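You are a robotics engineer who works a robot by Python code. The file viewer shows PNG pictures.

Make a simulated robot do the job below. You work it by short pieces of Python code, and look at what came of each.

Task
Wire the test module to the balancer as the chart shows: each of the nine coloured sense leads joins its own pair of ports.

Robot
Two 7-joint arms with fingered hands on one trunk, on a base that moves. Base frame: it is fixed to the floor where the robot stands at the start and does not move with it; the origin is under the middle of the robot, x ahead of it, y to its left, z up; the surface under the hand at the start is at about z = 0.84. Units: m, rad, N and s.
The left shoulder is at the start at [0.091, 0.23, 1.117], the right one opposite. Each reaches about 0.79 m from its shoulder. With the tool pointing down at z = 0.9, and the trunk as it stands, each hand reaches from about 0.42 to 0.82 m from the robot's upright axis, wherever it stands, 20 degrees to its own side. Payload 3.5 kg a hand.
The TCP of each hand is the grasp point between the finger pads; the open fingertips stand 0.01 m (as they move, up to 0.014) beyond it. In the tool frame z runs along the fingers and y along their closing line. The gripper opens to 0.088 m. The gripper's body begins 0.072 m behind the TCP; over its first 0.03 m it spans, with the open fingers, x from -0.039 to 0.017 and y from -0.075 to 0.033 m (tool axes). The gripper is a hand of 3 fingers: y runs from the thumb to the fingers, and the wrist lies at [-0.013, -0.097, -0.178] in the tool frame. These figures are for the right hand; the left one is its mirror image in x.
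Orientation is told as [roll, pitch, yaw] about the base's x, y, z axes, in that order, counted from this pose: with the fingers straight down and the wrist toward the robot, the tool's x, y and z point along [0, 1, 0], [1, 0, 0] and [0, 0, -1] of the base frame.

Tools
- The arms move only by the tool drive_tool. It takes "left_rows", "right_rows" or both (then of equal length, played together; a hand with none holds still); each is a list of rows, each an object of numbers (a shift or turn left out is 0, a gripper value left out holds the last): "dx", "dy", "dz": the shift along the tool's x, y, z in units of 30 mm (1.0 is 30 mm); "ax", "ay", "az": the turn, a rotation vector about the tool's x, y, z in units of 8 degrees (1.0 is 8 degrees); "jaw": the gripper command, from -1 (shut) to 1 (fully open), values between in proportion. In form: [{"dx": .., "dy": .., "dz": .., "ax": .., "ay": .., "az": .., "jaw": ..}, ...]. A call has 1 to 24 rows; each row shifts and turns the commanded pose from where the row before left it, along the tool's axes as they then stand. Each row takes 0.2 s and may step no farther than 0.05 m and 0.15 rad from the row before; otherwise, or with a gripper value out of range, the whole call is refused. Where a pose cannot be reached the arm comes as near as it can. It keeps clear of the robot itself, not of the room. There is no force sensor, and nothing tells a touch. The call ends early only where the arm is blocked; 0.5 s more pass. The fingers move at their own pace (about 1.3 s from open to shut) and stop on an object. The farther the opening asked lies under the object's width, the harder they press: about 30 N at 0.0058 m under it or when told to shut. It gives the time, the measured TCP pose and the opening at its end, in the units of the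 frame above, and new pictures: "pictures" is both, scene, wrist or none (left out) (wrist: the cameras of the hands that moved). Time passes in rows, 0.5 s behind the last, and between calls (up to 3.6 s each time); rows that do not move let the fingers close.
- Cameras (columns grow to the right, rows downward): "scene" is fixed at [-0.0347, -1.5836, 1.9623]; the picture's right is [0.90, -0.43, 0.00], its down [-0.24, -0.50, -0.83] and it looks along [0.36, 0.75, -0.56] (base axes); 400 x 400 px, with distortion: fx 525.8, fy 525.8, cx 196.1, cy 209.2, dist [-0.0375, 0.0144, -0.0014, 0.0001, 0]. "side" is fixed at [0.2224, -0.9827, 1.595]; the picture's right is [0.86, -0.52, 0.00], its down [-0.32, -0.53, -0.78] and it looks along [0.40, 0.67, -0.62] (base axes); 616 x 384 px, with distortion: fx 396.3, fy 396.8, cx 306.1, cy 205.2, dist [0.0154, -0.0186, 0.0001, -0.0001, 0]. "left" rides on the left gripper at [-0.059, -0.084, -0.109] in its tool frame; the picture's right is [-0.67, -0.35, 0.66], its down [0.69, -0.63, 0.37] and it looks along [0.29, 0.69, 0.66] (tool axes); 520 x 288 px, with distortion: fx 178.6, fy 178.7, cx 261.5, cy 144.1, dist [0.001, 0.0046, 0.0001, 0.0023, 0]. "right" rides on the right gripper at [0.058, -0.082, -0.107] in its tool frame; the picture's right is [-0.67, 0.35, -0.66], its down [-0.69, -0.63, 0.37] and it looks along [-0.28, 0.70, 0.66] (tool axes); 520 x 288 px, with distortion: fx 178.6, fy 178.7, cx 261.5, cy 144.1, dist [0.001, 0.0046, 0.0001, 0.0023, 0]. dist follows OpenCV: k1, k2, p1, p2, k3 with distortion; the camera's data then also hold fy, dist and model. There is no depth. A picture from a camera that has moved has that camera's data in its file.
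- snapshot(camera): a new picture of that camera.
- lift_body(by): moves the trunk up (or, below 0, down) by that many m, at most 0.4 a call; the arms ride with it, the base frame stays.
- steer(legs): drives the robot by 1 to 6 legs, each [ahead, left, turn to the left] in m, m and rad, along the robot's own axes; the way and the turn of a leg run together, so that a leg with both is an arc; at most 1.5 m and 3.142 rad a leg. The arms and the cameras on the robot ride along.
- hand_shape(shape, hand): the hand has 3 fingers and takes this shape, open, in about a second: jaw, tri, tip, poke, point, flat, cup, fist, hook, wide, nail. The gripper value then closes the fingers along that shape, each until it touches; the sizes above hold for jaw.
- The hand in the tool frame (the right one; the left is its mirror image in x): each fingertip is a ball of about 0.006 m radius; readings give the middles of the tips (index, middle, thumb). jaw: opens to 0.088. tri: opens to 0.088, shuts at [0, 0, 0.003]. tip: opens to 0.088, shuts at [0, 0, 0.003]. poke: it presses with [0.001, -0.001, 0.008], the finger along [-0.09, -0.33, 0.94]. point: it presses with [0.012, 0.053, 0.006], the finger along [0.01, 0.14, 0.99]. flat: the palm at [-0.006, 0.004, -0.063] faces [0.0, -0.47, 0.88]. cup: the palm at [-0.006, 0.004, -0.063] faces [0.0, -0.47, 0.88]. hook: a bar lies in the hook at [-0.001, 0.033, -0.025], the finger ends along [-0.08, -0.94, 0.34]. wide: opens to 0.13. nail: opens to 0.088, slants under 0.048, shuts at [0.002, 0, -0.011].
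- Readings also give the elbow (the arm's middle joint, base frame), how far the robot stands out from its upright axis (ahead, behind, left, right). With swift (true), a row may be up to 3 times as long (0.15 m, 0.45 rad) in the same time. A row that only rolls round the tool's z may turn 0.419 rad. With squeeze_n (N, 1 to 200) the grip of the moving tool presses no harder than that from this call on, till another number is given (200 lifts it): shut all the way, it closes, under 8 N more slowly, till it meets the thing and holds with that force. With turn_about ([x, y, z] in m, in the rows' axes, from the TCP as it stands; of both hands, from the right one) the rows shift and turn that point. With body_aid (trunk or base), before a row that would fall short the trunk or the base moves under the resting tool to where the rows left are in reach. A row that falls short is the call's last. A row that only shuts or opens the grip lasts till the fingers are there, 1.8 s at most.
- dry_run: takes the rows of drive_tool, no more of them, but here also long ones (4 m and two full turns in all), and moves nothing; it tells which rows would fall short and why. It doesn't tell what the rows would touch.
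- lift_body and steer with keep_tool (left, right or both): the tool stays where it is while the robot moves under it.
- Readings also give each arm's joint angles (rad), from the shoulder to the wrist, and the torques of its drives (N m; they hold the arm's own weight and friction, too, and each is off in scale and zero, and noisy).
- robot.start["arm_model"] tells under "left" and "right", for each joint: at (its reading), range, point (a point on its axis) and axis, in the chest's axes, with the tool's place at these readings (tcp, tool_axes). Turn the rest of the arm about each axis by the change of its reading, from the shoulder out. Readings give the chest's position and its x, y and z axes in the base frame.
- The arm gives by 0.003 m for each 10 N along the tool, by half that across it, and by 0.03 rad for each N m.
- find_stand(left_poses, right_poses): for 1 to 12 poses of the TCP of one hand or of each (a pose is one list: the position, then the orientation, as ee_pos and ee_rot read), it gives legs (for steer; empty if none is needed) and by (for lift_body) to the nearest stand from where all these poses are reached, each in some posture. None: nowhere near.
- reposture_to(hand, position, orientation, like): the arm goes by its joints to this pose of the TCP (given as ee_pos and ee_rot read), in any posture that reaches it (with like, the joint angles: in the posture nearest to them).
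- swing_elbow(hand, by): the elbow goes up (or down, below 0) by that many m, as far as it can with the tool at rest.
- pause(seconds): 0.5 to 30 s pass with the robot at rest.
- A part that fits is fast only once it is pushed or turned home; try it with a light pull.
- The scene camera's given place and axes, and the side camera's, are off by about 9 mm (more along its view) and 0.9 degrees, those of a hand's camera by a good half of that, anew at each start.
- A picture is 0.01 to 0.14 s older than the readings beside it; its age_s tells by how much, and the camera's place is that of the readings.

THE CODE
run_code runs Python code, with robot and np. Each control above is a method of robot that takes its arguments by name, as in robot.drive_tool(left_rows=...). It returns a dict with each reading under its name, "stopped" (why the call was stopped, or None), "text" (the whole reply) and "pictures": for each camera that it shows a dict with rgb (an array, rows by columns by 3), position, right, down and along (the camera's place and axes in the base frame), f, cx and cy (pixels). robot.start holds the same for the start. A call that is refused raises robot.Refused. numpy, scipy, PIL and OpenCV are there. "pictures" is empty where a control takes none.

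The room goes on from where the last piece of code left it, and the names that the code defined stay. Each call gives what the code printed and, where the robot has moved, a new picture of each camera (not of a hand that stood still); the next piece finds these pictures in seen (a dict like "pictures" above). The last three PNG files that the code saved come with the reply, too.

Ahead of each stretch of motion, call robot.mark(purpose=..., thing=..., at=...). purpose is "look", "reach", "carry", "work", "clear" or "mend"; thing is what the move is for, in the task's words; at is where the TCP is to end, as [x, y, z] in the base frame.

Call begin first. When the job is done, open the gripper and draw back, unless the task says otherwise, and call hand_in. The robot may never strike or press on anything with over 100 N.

Request:
begin()

```text
The code runs in /workdir/runs/start0.
time: 0.0
left_ee_pos: [0.481, 0.0818, 1.2524]
left_ee_rot: [-0.001, 0.0, 0.0]
left_finger_gap: 0.0876
left_shape: jaw
left_fingertips: [[-0.0057, 0.0494, 0.0018], [0.0091, 0.0498, 0.0019], [-0.0003, -0.0509, 0.0014]]
left_joint angles: [2.391, 1.002, -1.225, 1.609, 2.402, -2.142, 1.895]
left_joint torques: [9.86, 2.02, 5.81, -2.97, -0.41, -0.11, 0.28]
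left_elbow: [0.2944, 0.341, 1.31]
right_ee_pos: [0.4309, -0.3275, 1.2061]
right_ee_rot: [0.0, 0.003, 0.0]
right_finger_gap: 0.0875
right_shape: jaw
right_fingertips: [[0.0047, 0.0488, 0.0025], [-0.0097, 0.0501, 0.0038], [0.0003, -0.0495, 0.0012]]
right_joint angles: [0.506, 2.321, 0.22, 1.843, 2.555, -1.463, 0.946]
right_joint torques: [6.11, 4.78, 5.66, -3.14, -0.07, 0.17, 0.02]
right_elbow: [0.0826, -0.455, 1.2975]
trunk travel left (down, up): [-0.175, 0.28]
robot x, y, heading: [0.0005, -0.0015, -0.0]
stands out: [0.545, 0.23, 0.405, 0.535]
chest position: [0.035, -0.0002, 1.0942]
chest axes: [[0.9782, 0.0002, -0.2077], [0.0, 1.0, 0.0008], [0.2077, -0.0008, 0.9782]]
at 0 s; pictures: scene, right, left, side
```

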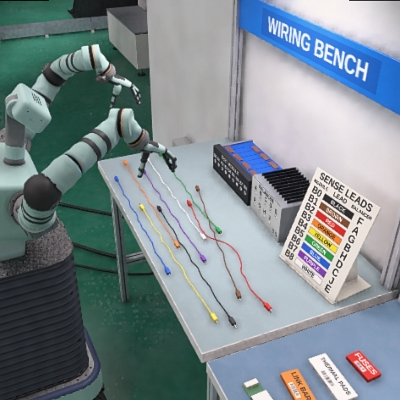

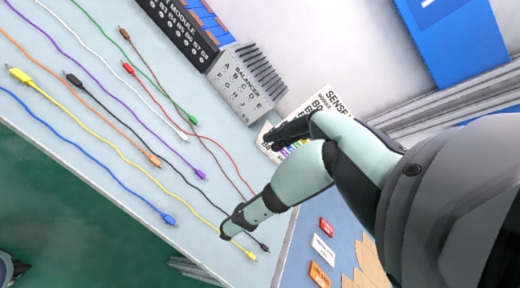

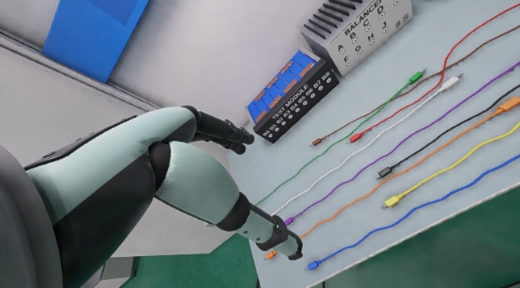

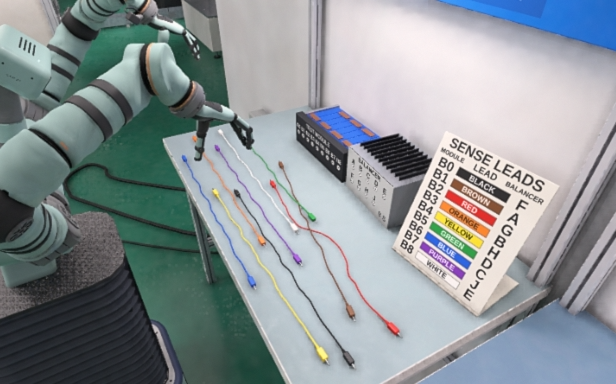

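```python
import numpy as np, cv2, json
from PIL import Image
print(robot.start.keys())
P=robot.start['pictures']
for k,v in P.items():
    print(k,{a:(b if a!='rgb' else b.shape) for a,b in v.items()})
print(json.dumps(robot.start['arm_model']))
def up(img,box,s,name):
    x0,y0,x1,y1=box
    im=cv2.resize(img[y0:y1,x0:x1],None,fx=s,fy=s,interpolation=cv2.INTER_CUBIC)
    Image.fromarray(im).save(name)
up(P['side']['rgb'],(280,90,580,330),4,'a.png')
up(P['left']['rgb'],(230,0,520,288),4,'b.png')
up(P['right']['rgb'],(0,0,360,288),3,'c.png')
import os; print(os.listdir('.'))
```

```text
dict_keys(['stopped', 'text', 'time', 'left_ee_pos', 'left_ee_rot', 'left_finger_gap', 'left_shape', 'left_fingertips', 'left_joint angles', 'left_joint torques', 'left_elbow', 'right_ee_pos', 'right_ee_rot', 'right_finger_gap', 'right_shape', 'right_fingertips', 'right_joint angles', 'right_joint torques', 'right_elbow', 'trunk travel left (down, up)', 'robot x, y, heading', 'stands out', 'chest position', 'chest axes', 'pictures', 'arm_model'])
scene {'position': array([-0.0347, -1.5836,  1.9623]), 'right': array([ 0.9004, -0.435 ,  0.    ]), 'down': array([-0.2433, -0.5037, -0.8289]), 'along': array([ 0.3606,  0.7464, -0.5594]), 'f': 525.8, 'cx': 196.1, 'cy': 209.2, 'fy': 525.8, 'dist': array([-0.0375,  0.0144, -0.0014,  0.0001,  0.    ]), 'model': 'radial', 'age_s': 0.069, 'rgb': (400, 400, 3)}
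right {'position': array([ 0.3482, -0.2711,  1.3148]), 'right': array([ 0.3493, -0.6696,  0.6554]), 'down': array([-0.6303, -0.6855, -0.3644]), 'along': array([ 0.6934, -0.2858, -0.6615]), 'f': 178.6, 'cx': 261.5, 'cy': 144.1, 'fy': 178.7, 'dist': array([0.001 , 0.0046, 0.0001, 0.0023, 0.    ]), 'model': 'radial', 'age_s': 0.04, 'rgb': (288, 520, 3)}
left {'position': array([0.3967, 0.021 , 1.3622]), 'right': array([-0.3495, -0.6705, -0.6544]), 'down': array([-0.6295,  0.6854, -0.3662]), 'along': array([ 0.6941,  0.284 , -0.6616]), 'f': 178.6, 'cx': 261.5, 'cy': 144.1, 'fy': 178.7, 'dist': array([0.001 , 0.0046, 0.0001, 0.0023, 0.    ]), 'model': 'radial', 'age_s': 0.029, 'rgb': (288, 520, 3)}
side {'position': array([ 0.2224, -0.9827,  1.595 ]), 'right': array([ 0.8554, -0.518 ,  0.    ]), 'down': array([-0.3236, -0.5344, -0.7808]), 'along': array([ 0.4045,  0.6679, -0.6248]), 'f': 396.3, 'cx': 306.1, 'cy': 205.2, 'fy': 396.8, 'dist': array([ 0.0154, -0.0186,  0.0001, -0.0001,  0.    ]), 'model': 'radial', 'age_s': 0.09, 'rgb': (384, 616, 3)}
{"left": {"at": [2.39093, 1.00164, -1.2247, 1.60902, 2.40227, -2.14187, 1.8949], "range": [[-1.15192, 2.96706], [-0.40143, 2.56563], [-2.56563, 2.56563], [0.03491, 2.51327], [-2.86234, 2.86234], [-2.86234, 2.86234], [-3.00197, 3.00197]], "point": [[0.0366, 0.1739, 0.0006], [0.0501, 0.2311, 0.0335], [0.097, 0.272, 0.099], [0.2112, 0.3417, 0.2645], [0.2396, 0.2712, 0.3231], [0.2677, 0.0958, 0.402], [0.3093, 0.0957, 0.366]], "axis": [[0.0007, -0.9556, -0.2948], [-0.7331, -0.201, 0.6497], [-0.519, -0.4521, -0.7255], [0.8388, -0.1058, -0.5341], [-0.1448, 0.9023, -0.4061], [-0.9154, 0.2752, -0.2939], [-0.7562, 0.0012, 0.6544]], "slides": [false, false, false, false, false, false, false], "tcp": [0.3998, 0.0828, 0.2485], "tool_axes": [[-0.0001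, 1.0, -0.002], [0.9777, 0.0005, 0.2101], [0.2101, -0.0019, -0.9777]]}, "right": {"at": [0.50684, 2.32199, 0.22061, 1.84324, 2.55499, -1.46171, 0.94544], "range": [[-1.15192, 2.96706], [-0.40143, 2.56563], [-2.56563, 2.56563], [0.03491, 2.51327], [-2.86234, 2.86234], [-2.86234, 2.86234], [-3.00197, 3.00197]], "point": [[0.0366, -0.1721, 0.0008], [0.0462, -0.2388, 0.0033], [0.0269, -0.3062, 0.0602], [0.0037, -0.4554, 0.2101], [0.0755, -0.4308, 0.2688], [0.2282, -0.3388, 0.3464], [0.2697, -0.3389, 0.3104]], "axis": [[-0.001, -0.9551, 0.2963], [-0.8729, -0.1437, -0.4662], [-0.2136, -0.7466, 0.6301], [-0.619, 0.6024, 0.5039], [0.7854, 0.4728, 0.3995], [0.8381, -0.5062, 0.2035], [0.7557, -0.0001, -0.6549]], "slides": [false, false, false, false, false, false, false], "tcp": [0.3601, -0.3262, 0.1928], "tool_axes": [[-0.0006, 1.0, -0.0009], [0.9778, 0.0008, 0.2094], [0.2094, -0.0008, -0.9778]]}}
['now.json', '.link', '.new', 'a.png', '.mark', 'c.png', '.shown', 'printed.txt', 'pics', 'b.png']
at 0 s; pictures: a.png, b.png, c.png
```

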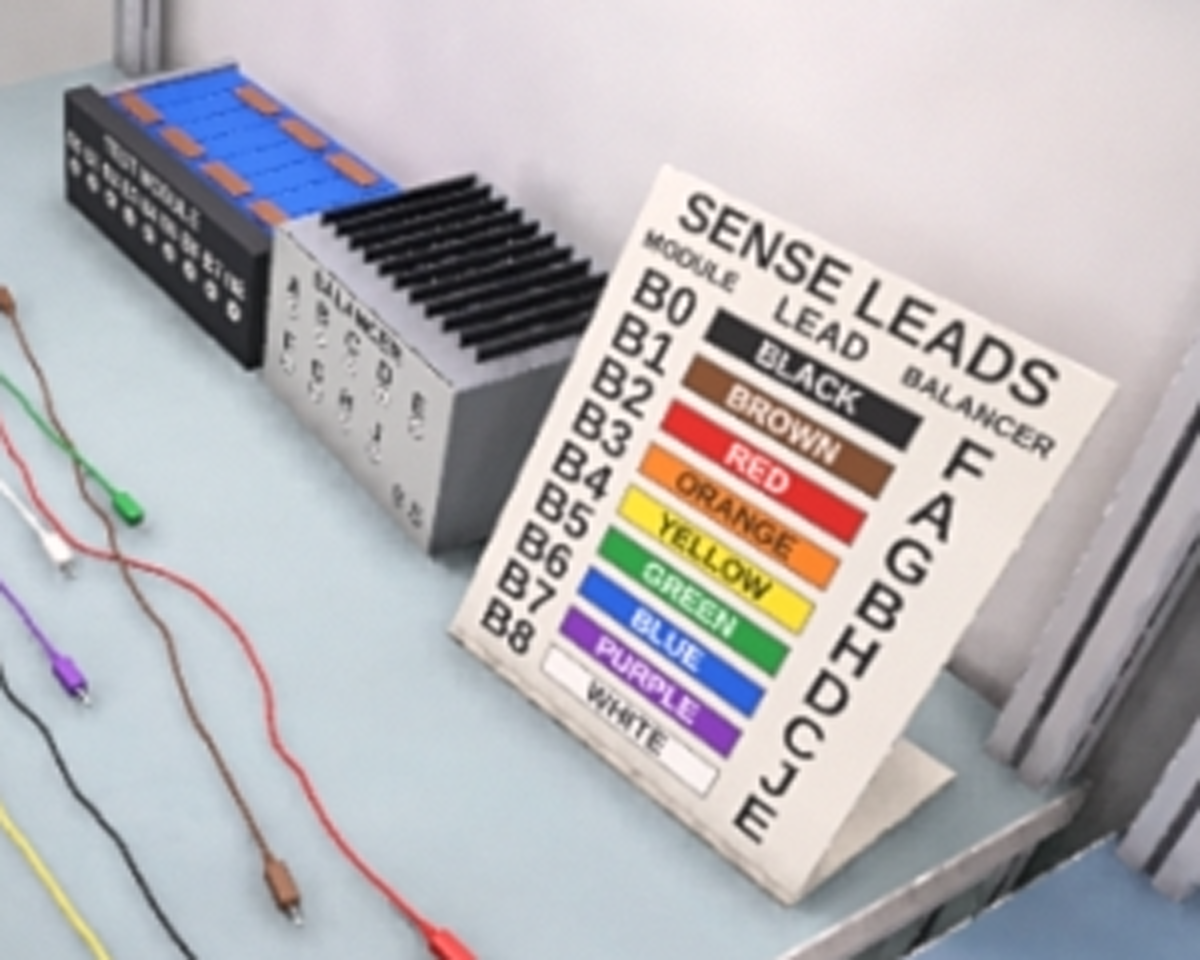

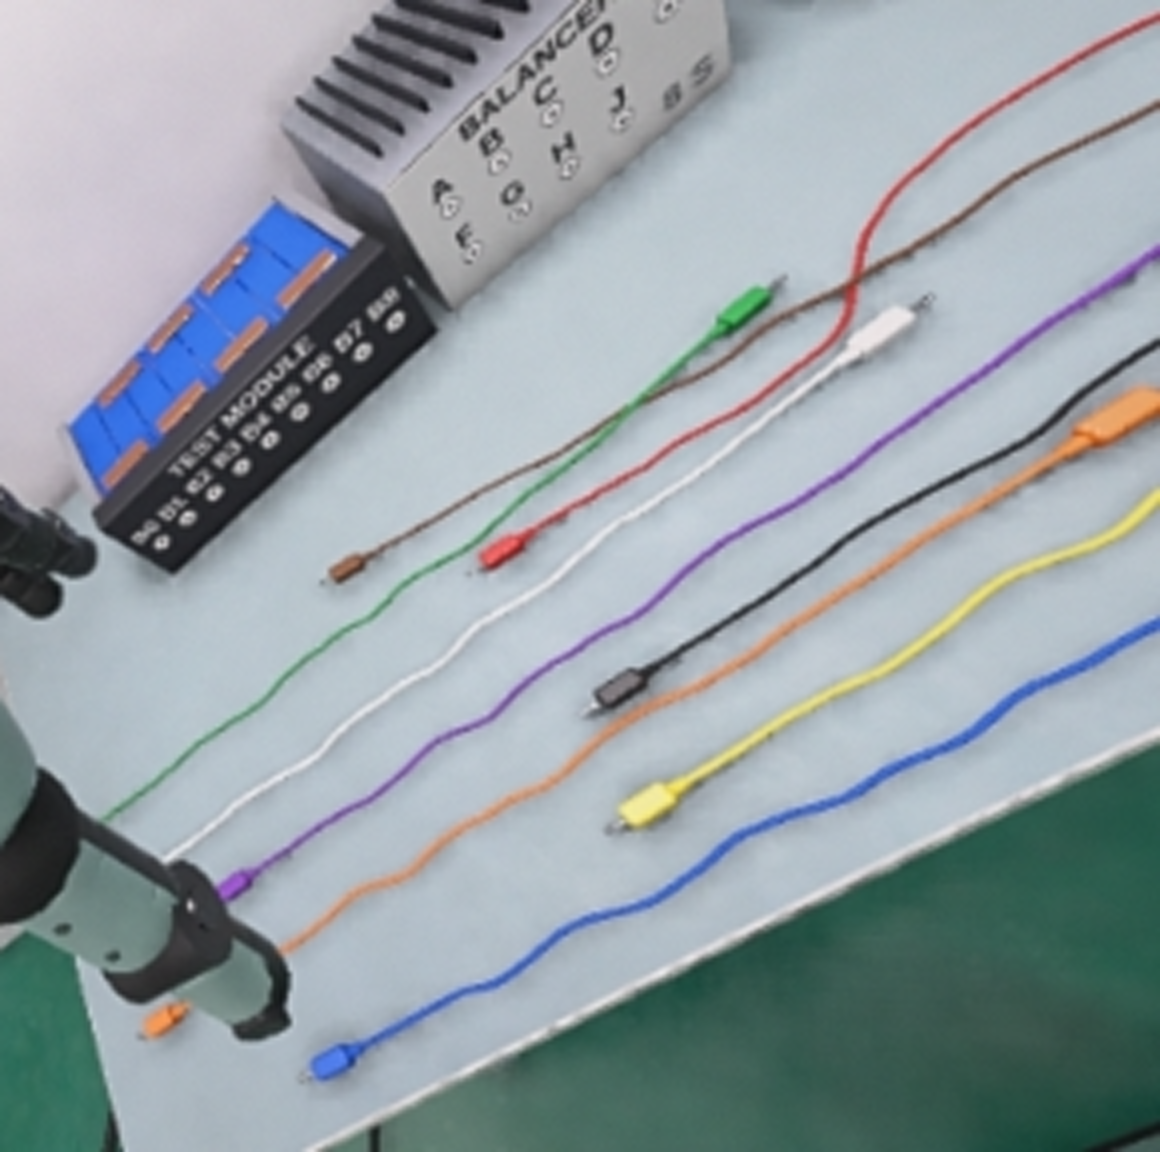

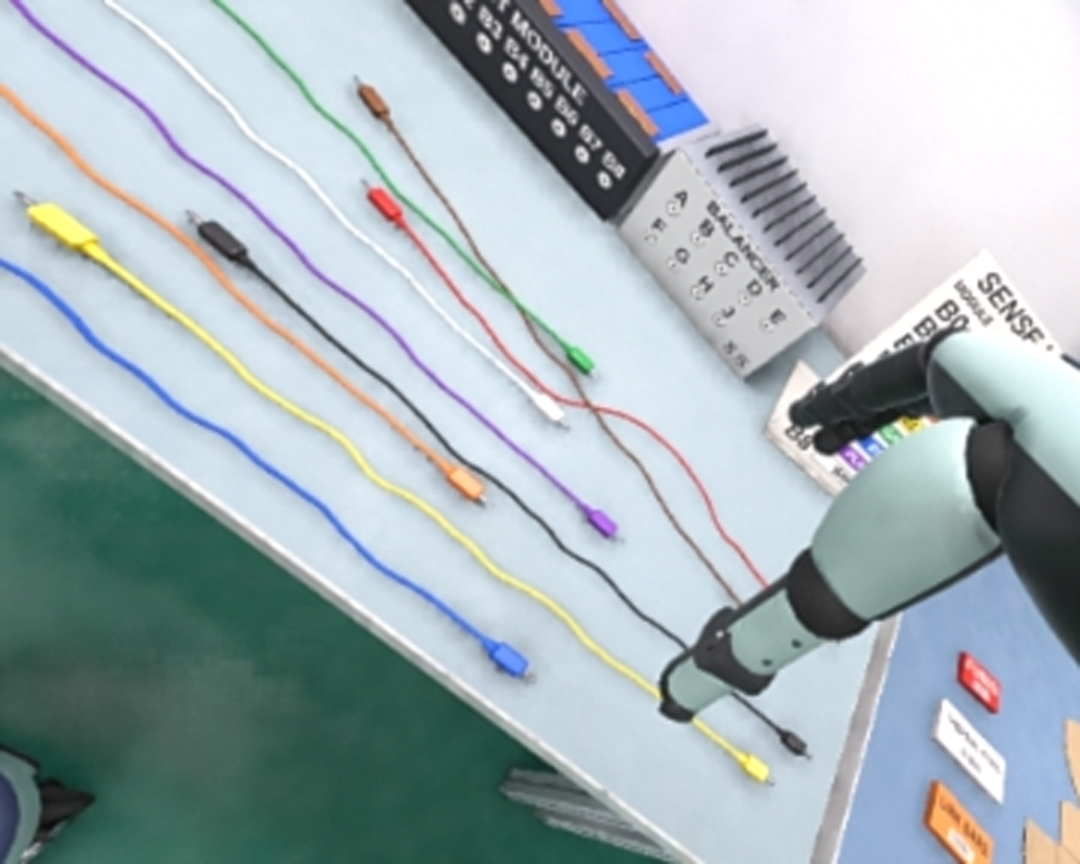

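```python
from scipy.spatial.transform import Rotation as Rot
from scipy.optimize import least_squares
def camR(c): return np.array([c['right'],c['down'],c['along']])
def proj(c,X):
    X=np.asarray(X,float); Y=(X-c['position'])@camR(c).T
    x=Y[...,0]/Y[...,2]; y=Y[...,1]/Y[...,2]
    k1,k2,p1,p2,k3=c['dist']; r2=x*x+y*y
    d=1+k1*r2+k2*r2**2+k3*r2**3
    xd=x*d+2*p1*x*y+p2*(r2+2*x*x); yd=y*d+p1*(r2+2*y*y)+2*p2*x*y
    return np.stack([c['f']*xd+c['cx'],c['fy']*yd+c['cy']],-1)
def ray(c,uv):
    K=np.array([[c['f'],0,c['cx']],[0,c['fy'],c['cy']],[0,0,1]])
    n=cv2.undistortPointsIter(np.array(uv,float).reshape(-1,1,2),K,np.array(c['dist'],float),None,None,(3,50,1e-9)).reshape(-1,2)
    d=np.c_[n,np.ones(len(n))]@camR(c)
    d/=np.linalg.norm(d,axis=1)[:,None]
    return d[0] if np.ndim(uv)==1 else d
def onz(c,uv,z):
    d=ray(c,uv); t=(z-c['position'][2])/d[...,2]
    return c['position']+d*np.asarray(t)[...,None]
def tri(obs):
    A=np.zeros((3,3));b=np.zeros(3)
    for c,uv in obs:
        d=ray(c,uv);M=np.eye(3)-np.outer(d,d);A+=M;b+=M@c['position']
    X=np.linalg.solve(A,b)
    return X,[np.round(proj(c,X)-uv,1) for c,uv in obs]
def plane_view(c,o,u,v,w,h,res):
    # picture of plane: o top-left, u right, v down
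    gx,gy=np.meshgrid(np.arange(int(w/res))*res,np.arange(int(h/res))*res)
    X=np.array(o)+gx[...,None]*np.array(u)+gy[...,None]*np.array(v)
    uv=proj(c,X).astype(np.float32)
    behind=((X-c['position'])@c['along'])<0.01
    uv[behind]=-10
    return cv2.remap(c['rgb'],uv[...,0],uv[...,1],cv2.INTER_CUBIC)
def top(c,z=0.845,x1=1.0,x0=0.3,y1=0.55,y0=-0.65,res=0.001,grid=0.1):
    im=plane_view(c,[x1,y1,z],[0,-1,0],[-1,0,0],y1-y0,x1-x0,res).copy()
    if grid:
        for x in np.arange(np.ceil(x0/grid)*grid,x1,grid):
            r=int(round((x1-x)/res)); im[r:r+1,::4]=(255,0,255); cv2.putText(im,'%.2f'%x,(2,r-2),0,0.4,(255,0,255),1)
        for y in np.arange(np.ceil(y0/grid)*grid,y1,grid):
            r=int(round((y1-y)/res)); im[::4,r:r+1]=(255,0,255); cv2.putText(im,'%.2f'%y,(r+2,12),0,0.4,(255,0,255),1)
    return im
def save(im,n): Image.fromarray(im).save(n)
for k,n in zip(['left','right','side'],'abc'): save(top(P[k]),n+'.png')
print(os.listdir('pics'))
```

```text
['001_scene.png', '001_right.png', '000_scene.png', '000_left.json', '001_right.json', '000_left.png', '000_scene.json', '001_side.png', '001_side.json', '000_right.png', '001_left.png', '001_left.json', '000_side.json', '001_scene.json', '000_right.json', '000_side.png']
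at 0 s; pictures: a.png, b.png, c.png
```

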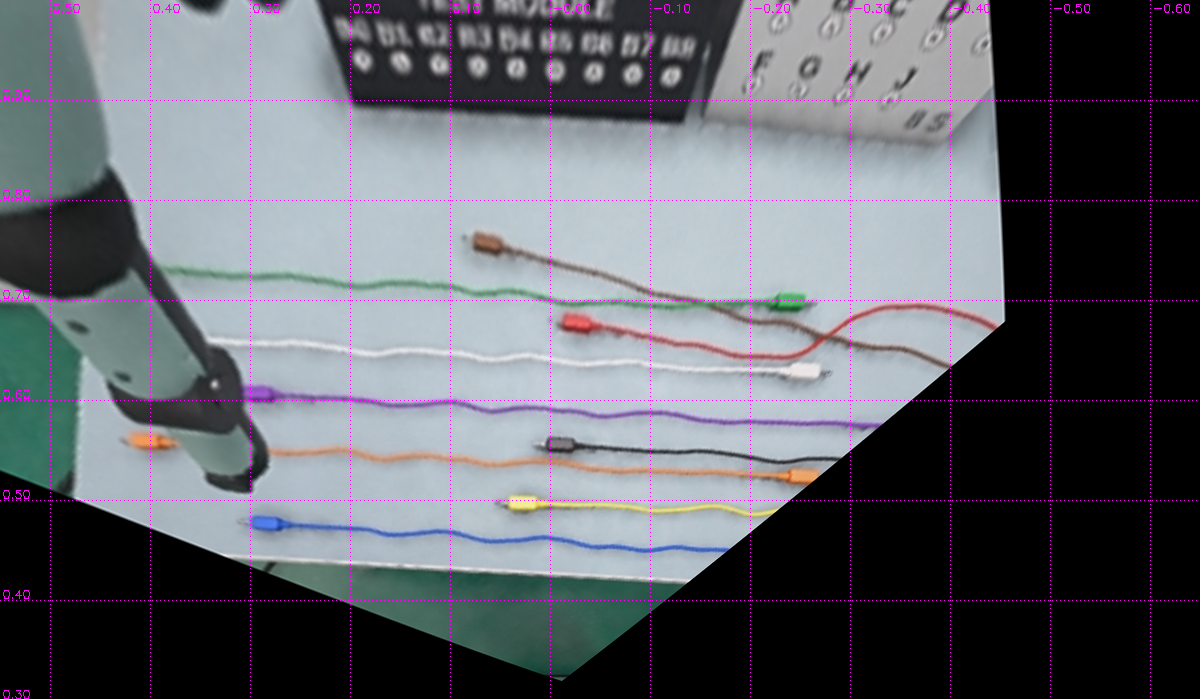

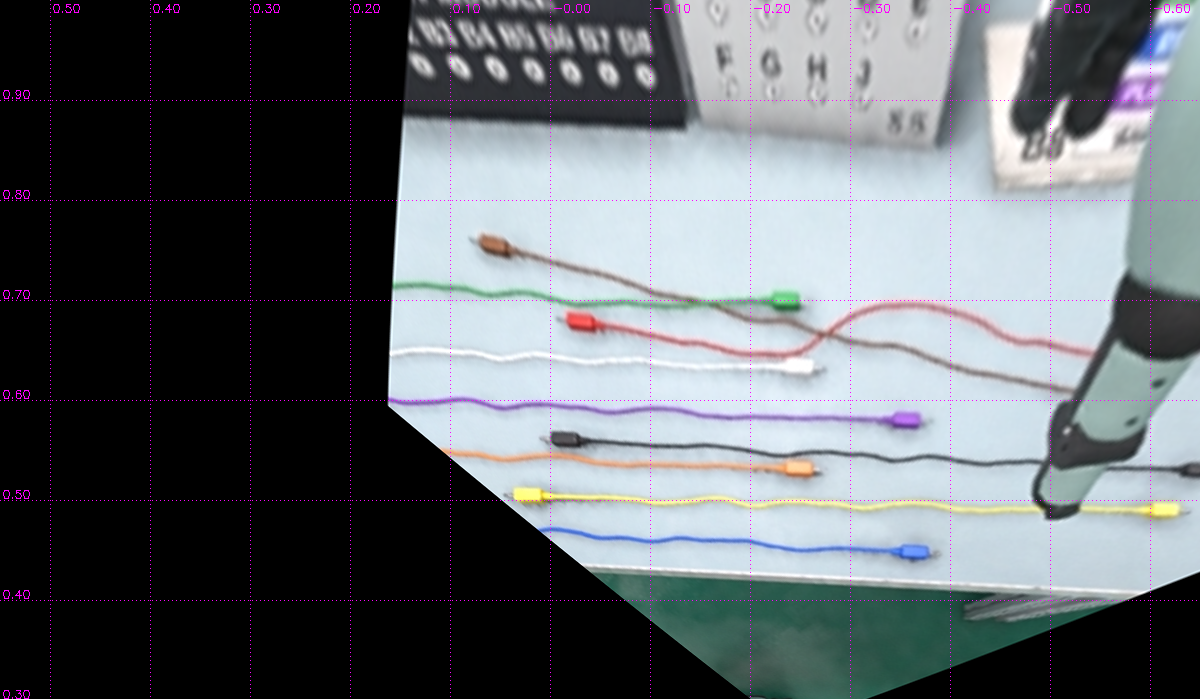

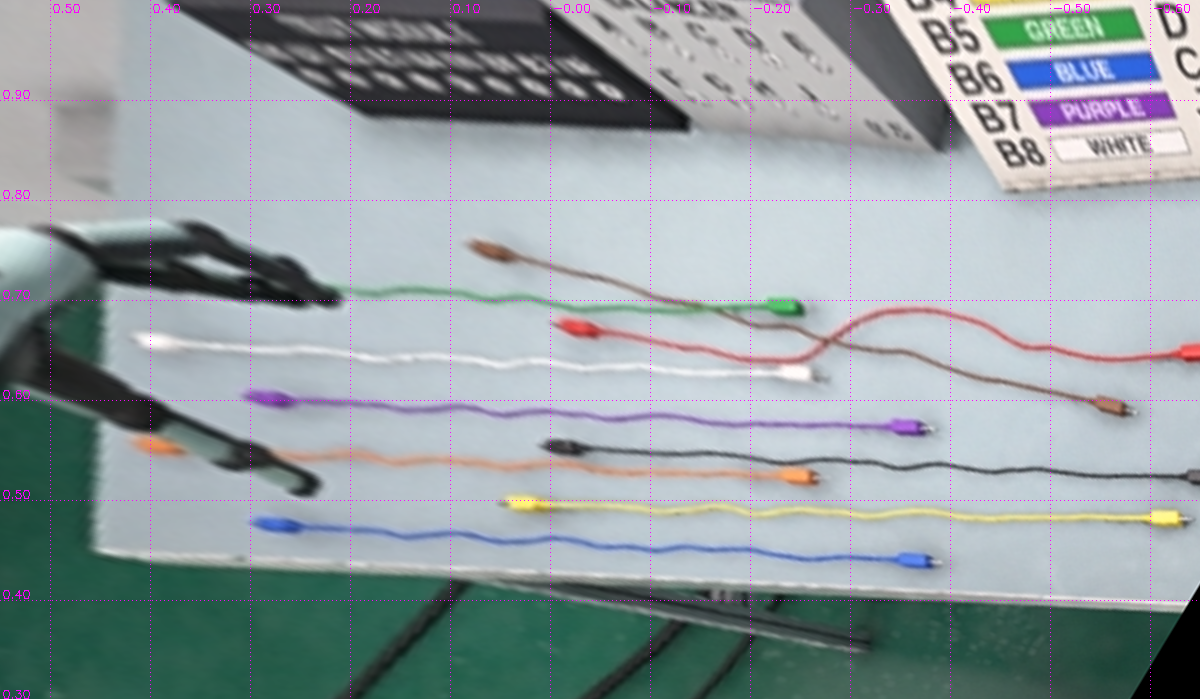

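```python
def snap(cam,n=1):
    acc=None
    for i in range(n):
        r=robot.snapshot(camera=cam); c=r['pictures'][cam]
        acc=c['rgb'].astype(float) if acc is None else acc+c['rgb']
    c=dict(c); c['rgb']=np.round(acc/n).astype(np.uint8); c['f32']=(acc/n).astype(np.float32)
    return c
r=robot.snapshot(camera='left'); print(r['text']); print(r.keys())
print(np.abs(r['pictures']['left']['rgb'].astype(int)-P['left']['rgb']).mean())
S0={k:snap(k,6) for k in ['left','right','side','scene']}
save(top(S0['scene'],y0=-0.75),'a.png')
up(S0['left']['rgb'],(240,0,440,160),6,'b.png')
up(S0['right']['rgb'],(100,0,300,160),6,'c.png')
```

```text
taken
dict_keys(['stopped', 'text', 'taken', 'pictures'])
1.7217125178062678
at 0 s; pictures: a.png, b.png, c.png
```

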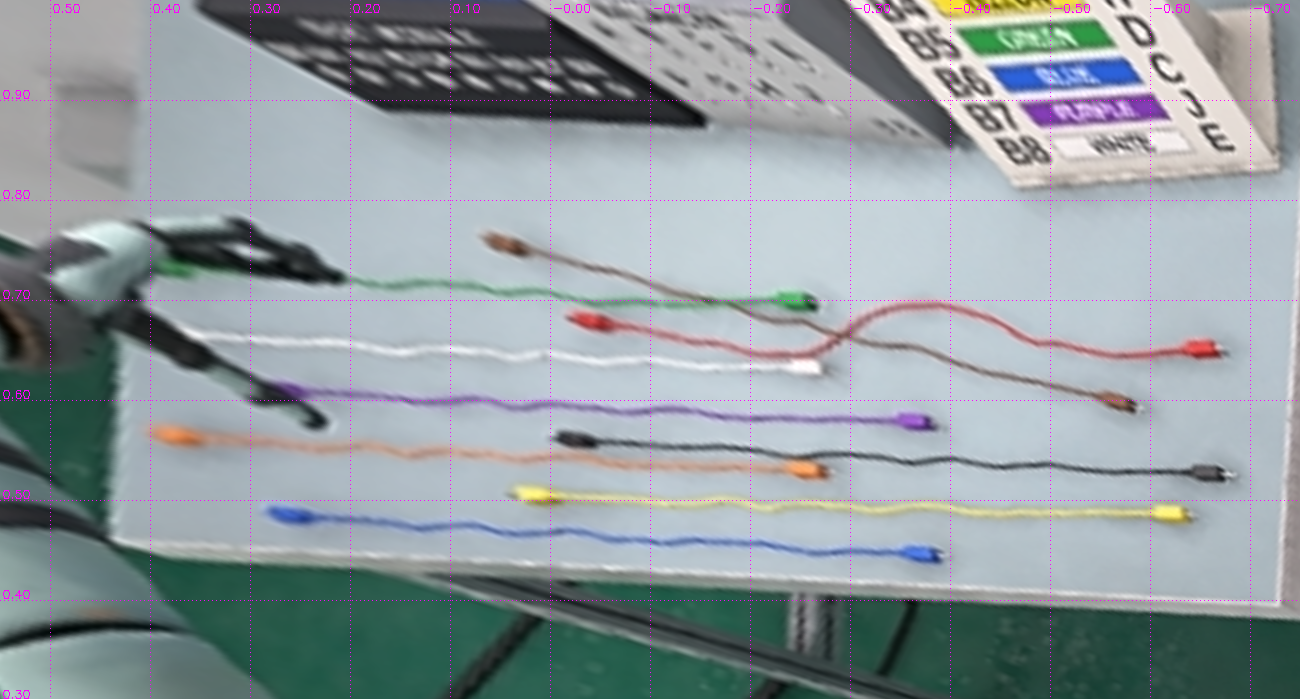

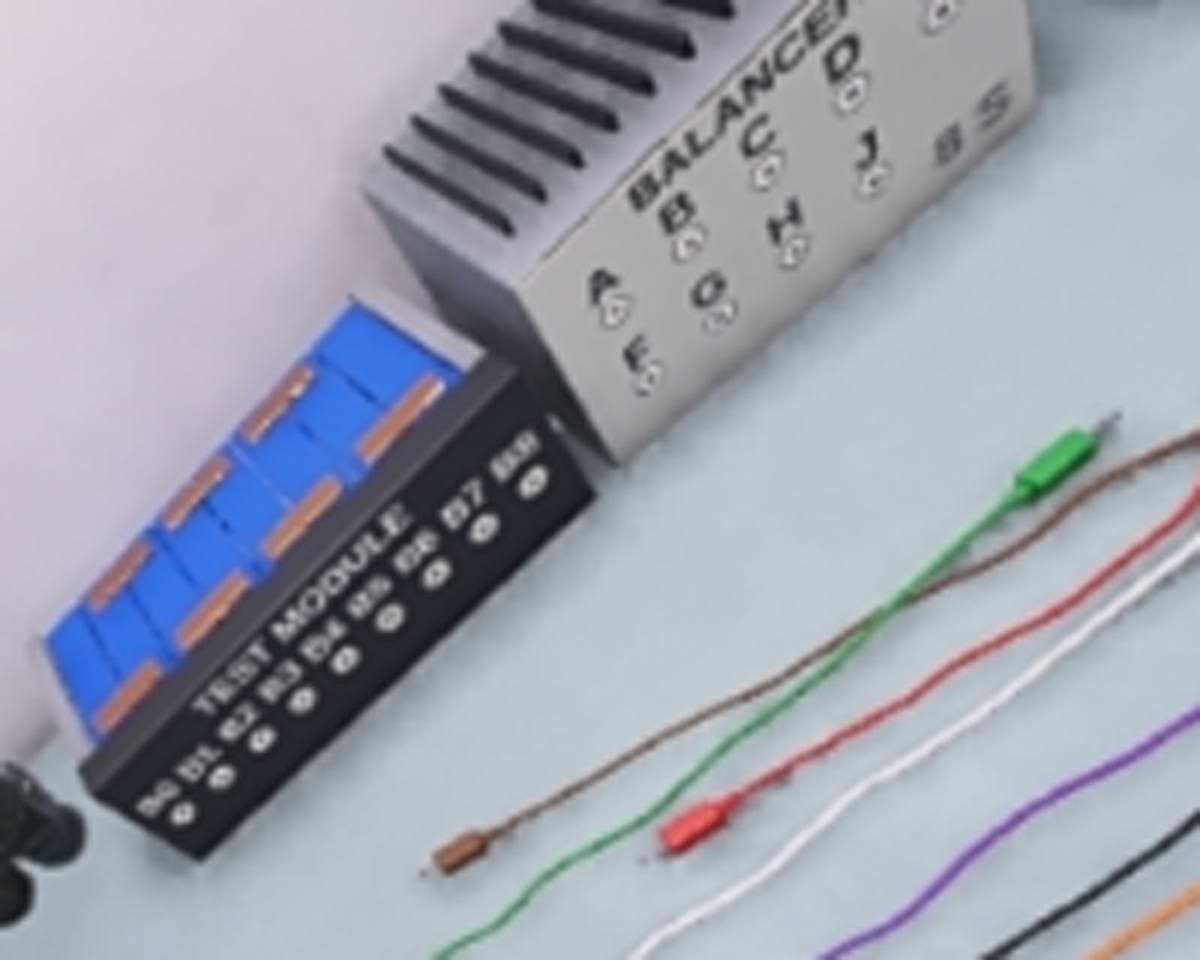

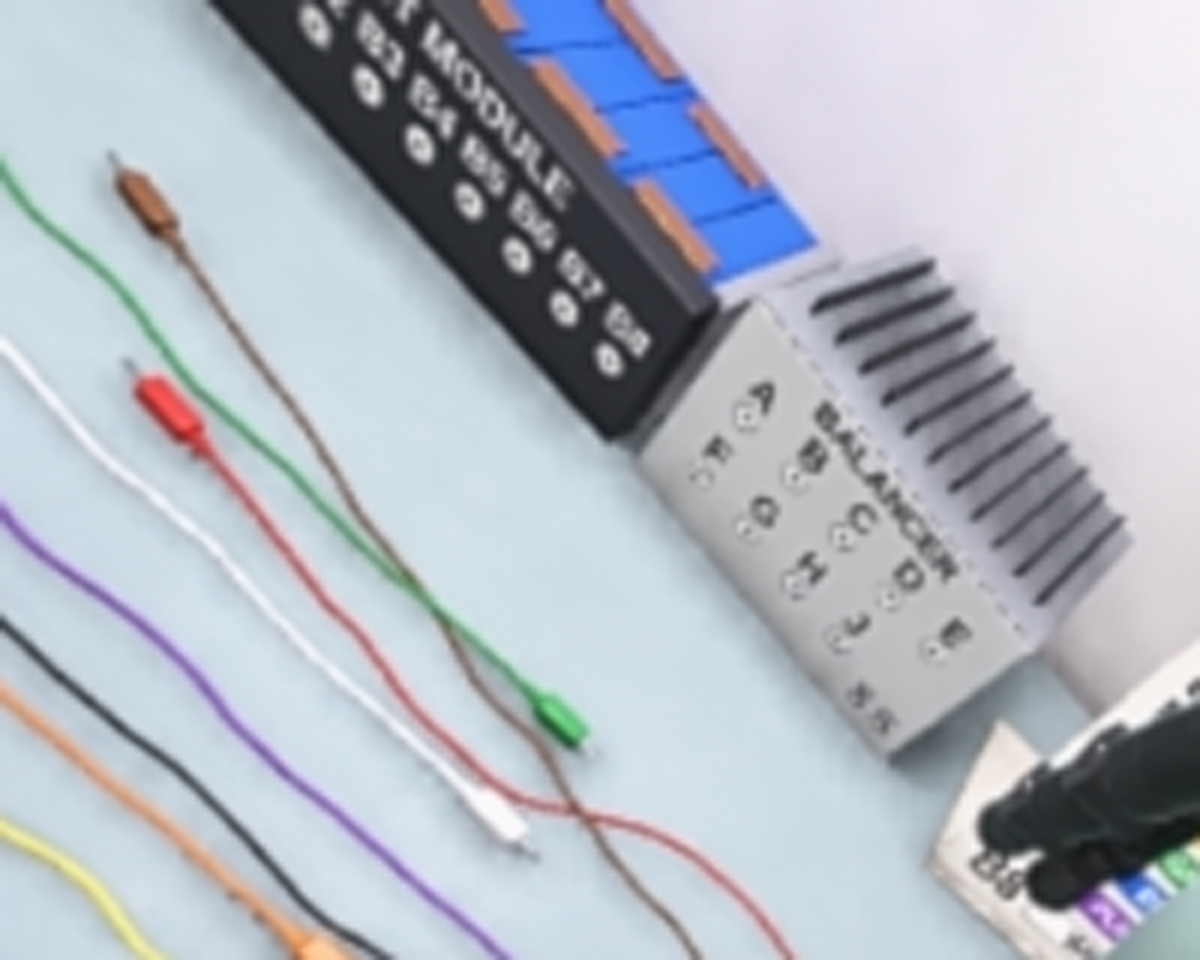

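```python
def px(X,Y,x0,y0,s): return np.array([x0+(X+.5)/s-.5,y0+(Y+.5)/s-.5])
oL={k:px(*v,240,0,6) for k,v in dict(B0=(181,813),B1=(221,777),B2=(261,740),B3=(302,700),B4=(345,659),B5=(389,617),B6=(435,574),B7=(484,528),B8=(533,482),A=(613,311),B=(688,243),C=(768,171),D=(851,94),E=(940,14),F=(647,378),G=(718,314),H=(792,248),J=(872,179),mbr=(596,495),mbl=(200,860),bbl=(618,465),bbr=(1035,110),btl=(518,290)).items()}
oR={k:px(*v,100,0,6) for k,v in dict(B2=(316,28),B3=(368,87),B4=(420,145),B5=(469,202),B6=(517,256),B7=(564,309),B8=(609,359),A=(747,414),B=(795,475),C=(843,537),D=(889,595),E=(934,650),F=(701,472),G=(748,528),H=(794,583),J=(838,638),mbr=(608,442),bbl=(636,458),bbr=(890,758),btl=(762,302),btr=(1033,650)).items()}
oS={k:px(*v,280,90,4) for k,v in dict(B0=(75,167),B1=(93,183),B2=(111,200),B3=(129,217),B4=(149,234),B5=(169,252),B6=(190,272),B7=(211,291),B8=(233,312),mbr=(252,370),mbl=(66,198),bbr=(430,552),btr=(456,388),btl=(275,228)).items()}
for k in oL:
    obs=[(P['left'],oL[k])]
    if k in oR: obs.append((P['right'],oR[k]))
    if k in oS and k not in oR: obs.append((P['side'],oS[k]))
    if len(obs)>1:
        X,e=tri(obs); print(k,np.round(X,4),e)
up(S0['left']['rgb'],(250,120,420,288),7,'a.png')
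up(S0['right']['rgb'],(0,50,200,240),6,'b.png')
up(S0['side']['rgb'],(220,200,420,384),6,'c.png')
```

```text
B0 [0.8924 0.1743 0.885 ] [array([0.9, 0.8]), array([ 0.7, -1.1])]
B1 [0.8904 0.1387 0.8848] [array([0.8, 0.7]), array([ 0.7, -1. ])]
B2 [0.9078 0.1074 0.869 ] [array([0.3, 0.4]), array([ 0.6, -0.3])]
B3 [0.9025 0.0702 0.8725] [array([0.3, 0.5]), array([ 0.7, -0.4])]
B4 [0.8984 0.0334 0.8748] [array([0.3, 0.5]), array([ 0.6, -0.3])]
B5 [ 0.8949 -0.0025  0.8762] [array([0.4, 0.6]), array([ 0.7, -0.4])]
B6 [ 0.8909 -0.0382  0.8782] [array([0.3, 0.6]), array([ 0.6, -0.4])]
B7 [ 0.8858 -0.0745  0.881 ] [array([0.3, 0.6]), array([ 0.6, -0.4])]
B8 [ 0.8819 -0.1092  0.8832] [array([0.3, 0.5]), array([ 0.5, -0.3])]
A [ 0.8781 -0.1854  0.9324] [array([0.4, 0.8]), array([ 0.7, -0.4])]
B [ 0.8697 -0.2263  0.9351] [array([0.4, 0.8]), array([ 0.7, -0.4])]
C [ 0.8637 -0.2681  0.9354] [array([0.4, 0.9]), array([ 0.7, -0.5])]
D [ 0.8574 -0.3086  0.9369] [array([0.5, 1. ]), array([ 0.8, -0.5])]
E [ 0.8509 -0.3482  0.9385] [array([0.4, 0.9]), array([ 0.7, -0.4])]
F [ 0.8783 -0.1856  0.8797] [array([0.4, 0.7]), array([ 0.7, -0.4])]
G [ 0.8696 -0.2266  0.8841] [array([0.4, 0.8]), array([ 0.7, -0.5])]
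H [ 0.8629 -0.2672  0.8866] [array([0.4, 0.9]), array([ 0.7, -0.5])]
J [ 0.8559 -0.3076  0.8881] [array([0.5, 0.9]), array([ 0.7, -0.5])]
mbr [ 0.8813 -0.1335  0.8391] [array([0.3, 0.5]), array([ 0.5, -0.3])]
mbl [0.894  0.1959 0.8405] [array([0.7, 0.7]), array([ 0.6, -0.9])]
bbl [ 0.8799 -0.1514  0.8468] [array([0.1, 0.3]), array([ 0.3, -0.2])]
bbr [ 0.8519 -0.3848  0.8498] [array([-0.1, -0.1]), array([-0.,  0.])]
btl [ 0.8885 -0.155   0.9798] [array([0.3, 0.7]), array([ 0.6, -0.4])]
at 0 s; pictures: a.png, b.png, c.png
```

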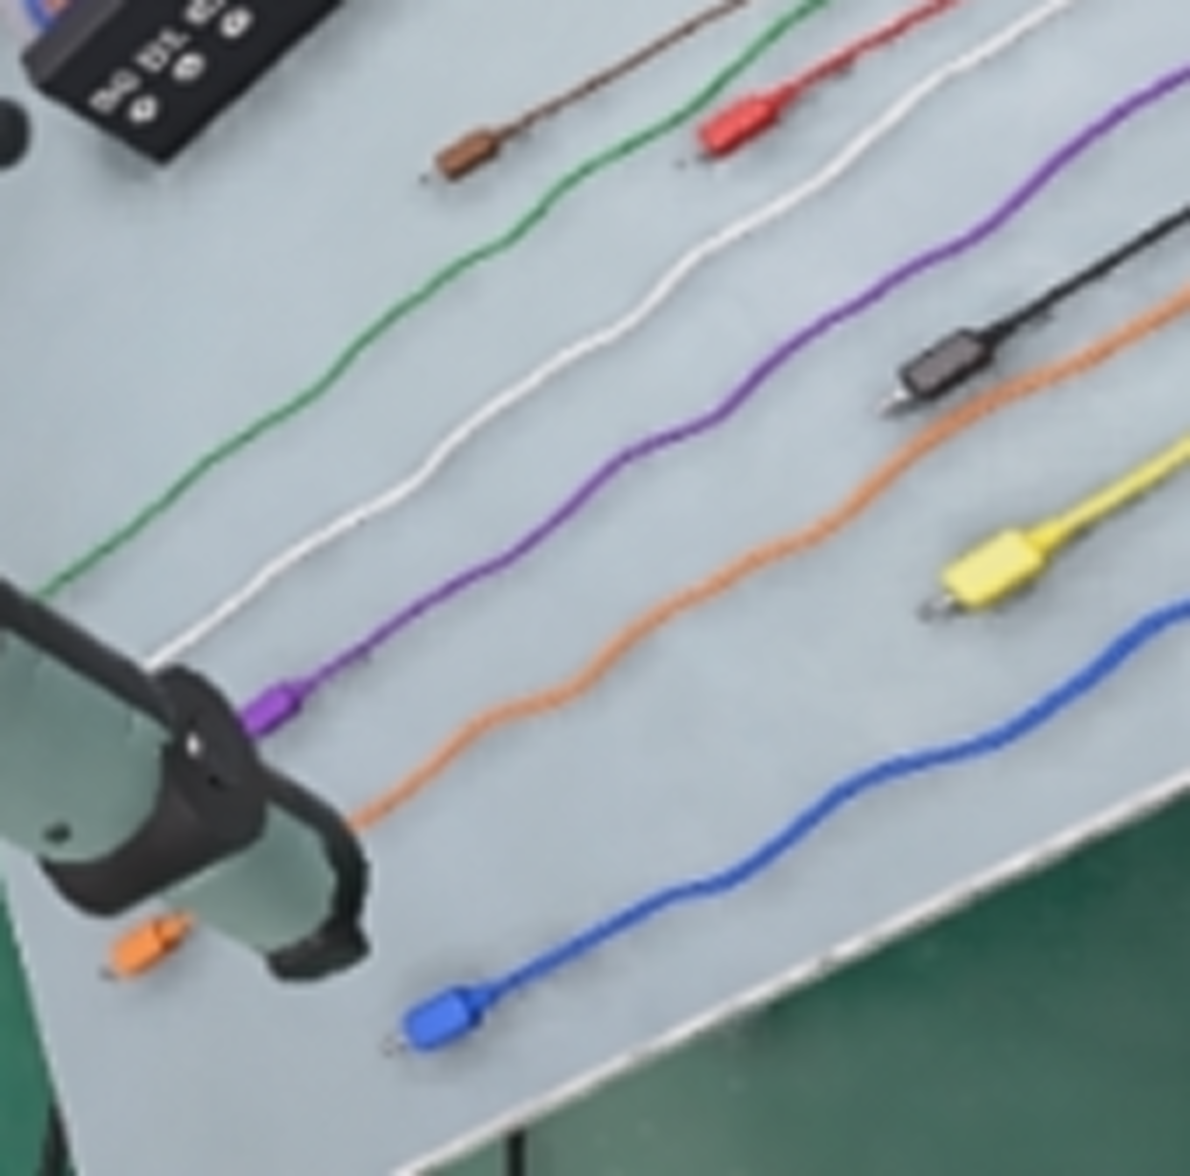

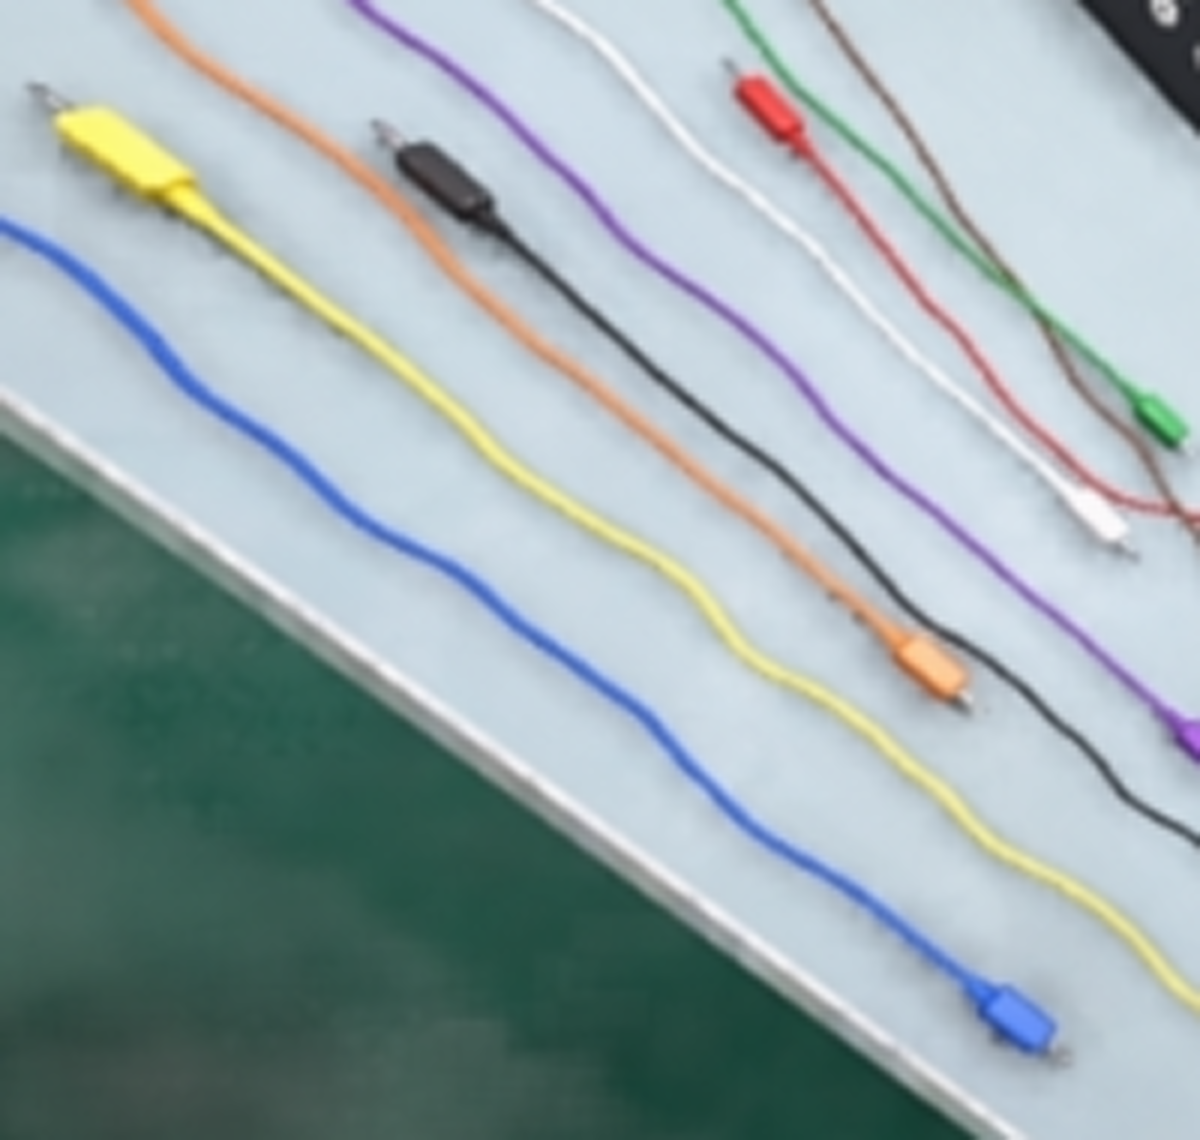

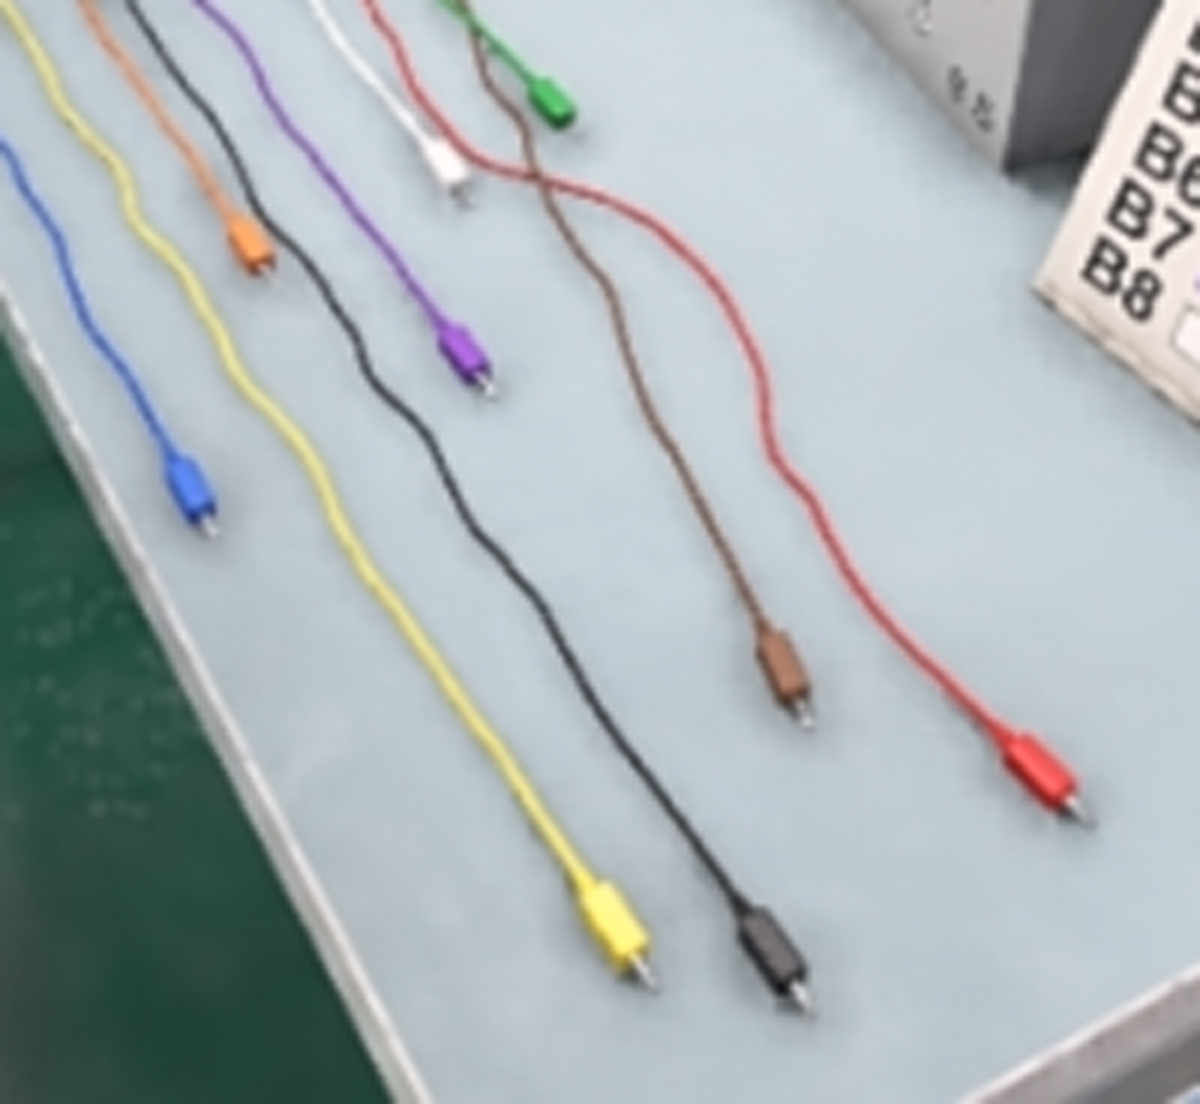

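```python
R0=np.array([[0,1,0],[1,0,0],[0,0,-1.]]).T
def rpy2R(r): return Rot.from_euler('xyz',r).as_matrix()@R0
def R2rpy(R): return Rot.from_matrix(R@R0.T).as_euler('xyz')
AM=robot.start['arm_model']
def fk(h,q,all=False):
    m=AM[h]; R=np.eye(3); t=np.zeros(3); pts=[];axs=[]
    for i in range(7):
        a=np.array(m['axis'][i]);a/=np.linalg.norm(a);p=np.array(m['point'][i])
        pts.append(R@p+t);axs.append(R@a)
        Ri=Rot.from_rotvec(a*(q[i]-m['at'][i])).as_matrix()
        t=R@(p-Ri@p)+t; R=R@Ri
    p=R@np.array(m['tcp'])+t; Rt=R@np.array(m['tool_axes']).T
    return (p,Rt,np.array(pts),np.array(axs)) if all else (p,Rt)
st=robot.start
Cp=np.array(st['chest position']);CR=np.array(st['chest axes']).T
for h in ['left','right']:
    p,R=fk(h,st[h+'_joint angles']); print(Cp+CR@p,R2rpy(CR@R))
up(S0['side']['rgb'],(130,0,280,170),7,'a.png')
up(S0['left']['rgb'],(130,90,320,288),6,'b.png')
up(S0['scene']['rgb'],(0,130,270,400),4,'c.png')
```

```text
[0.47781788 0.08269742 1.25434439] [-0.00101212 -0.00273271  0.00117067]
[ 0.42733502 -0.32694931  1.20716304] [ 0.00032594  0.00016769 -0.00019783]
at 0 s; pictures: a.png, b.png, c.png
```

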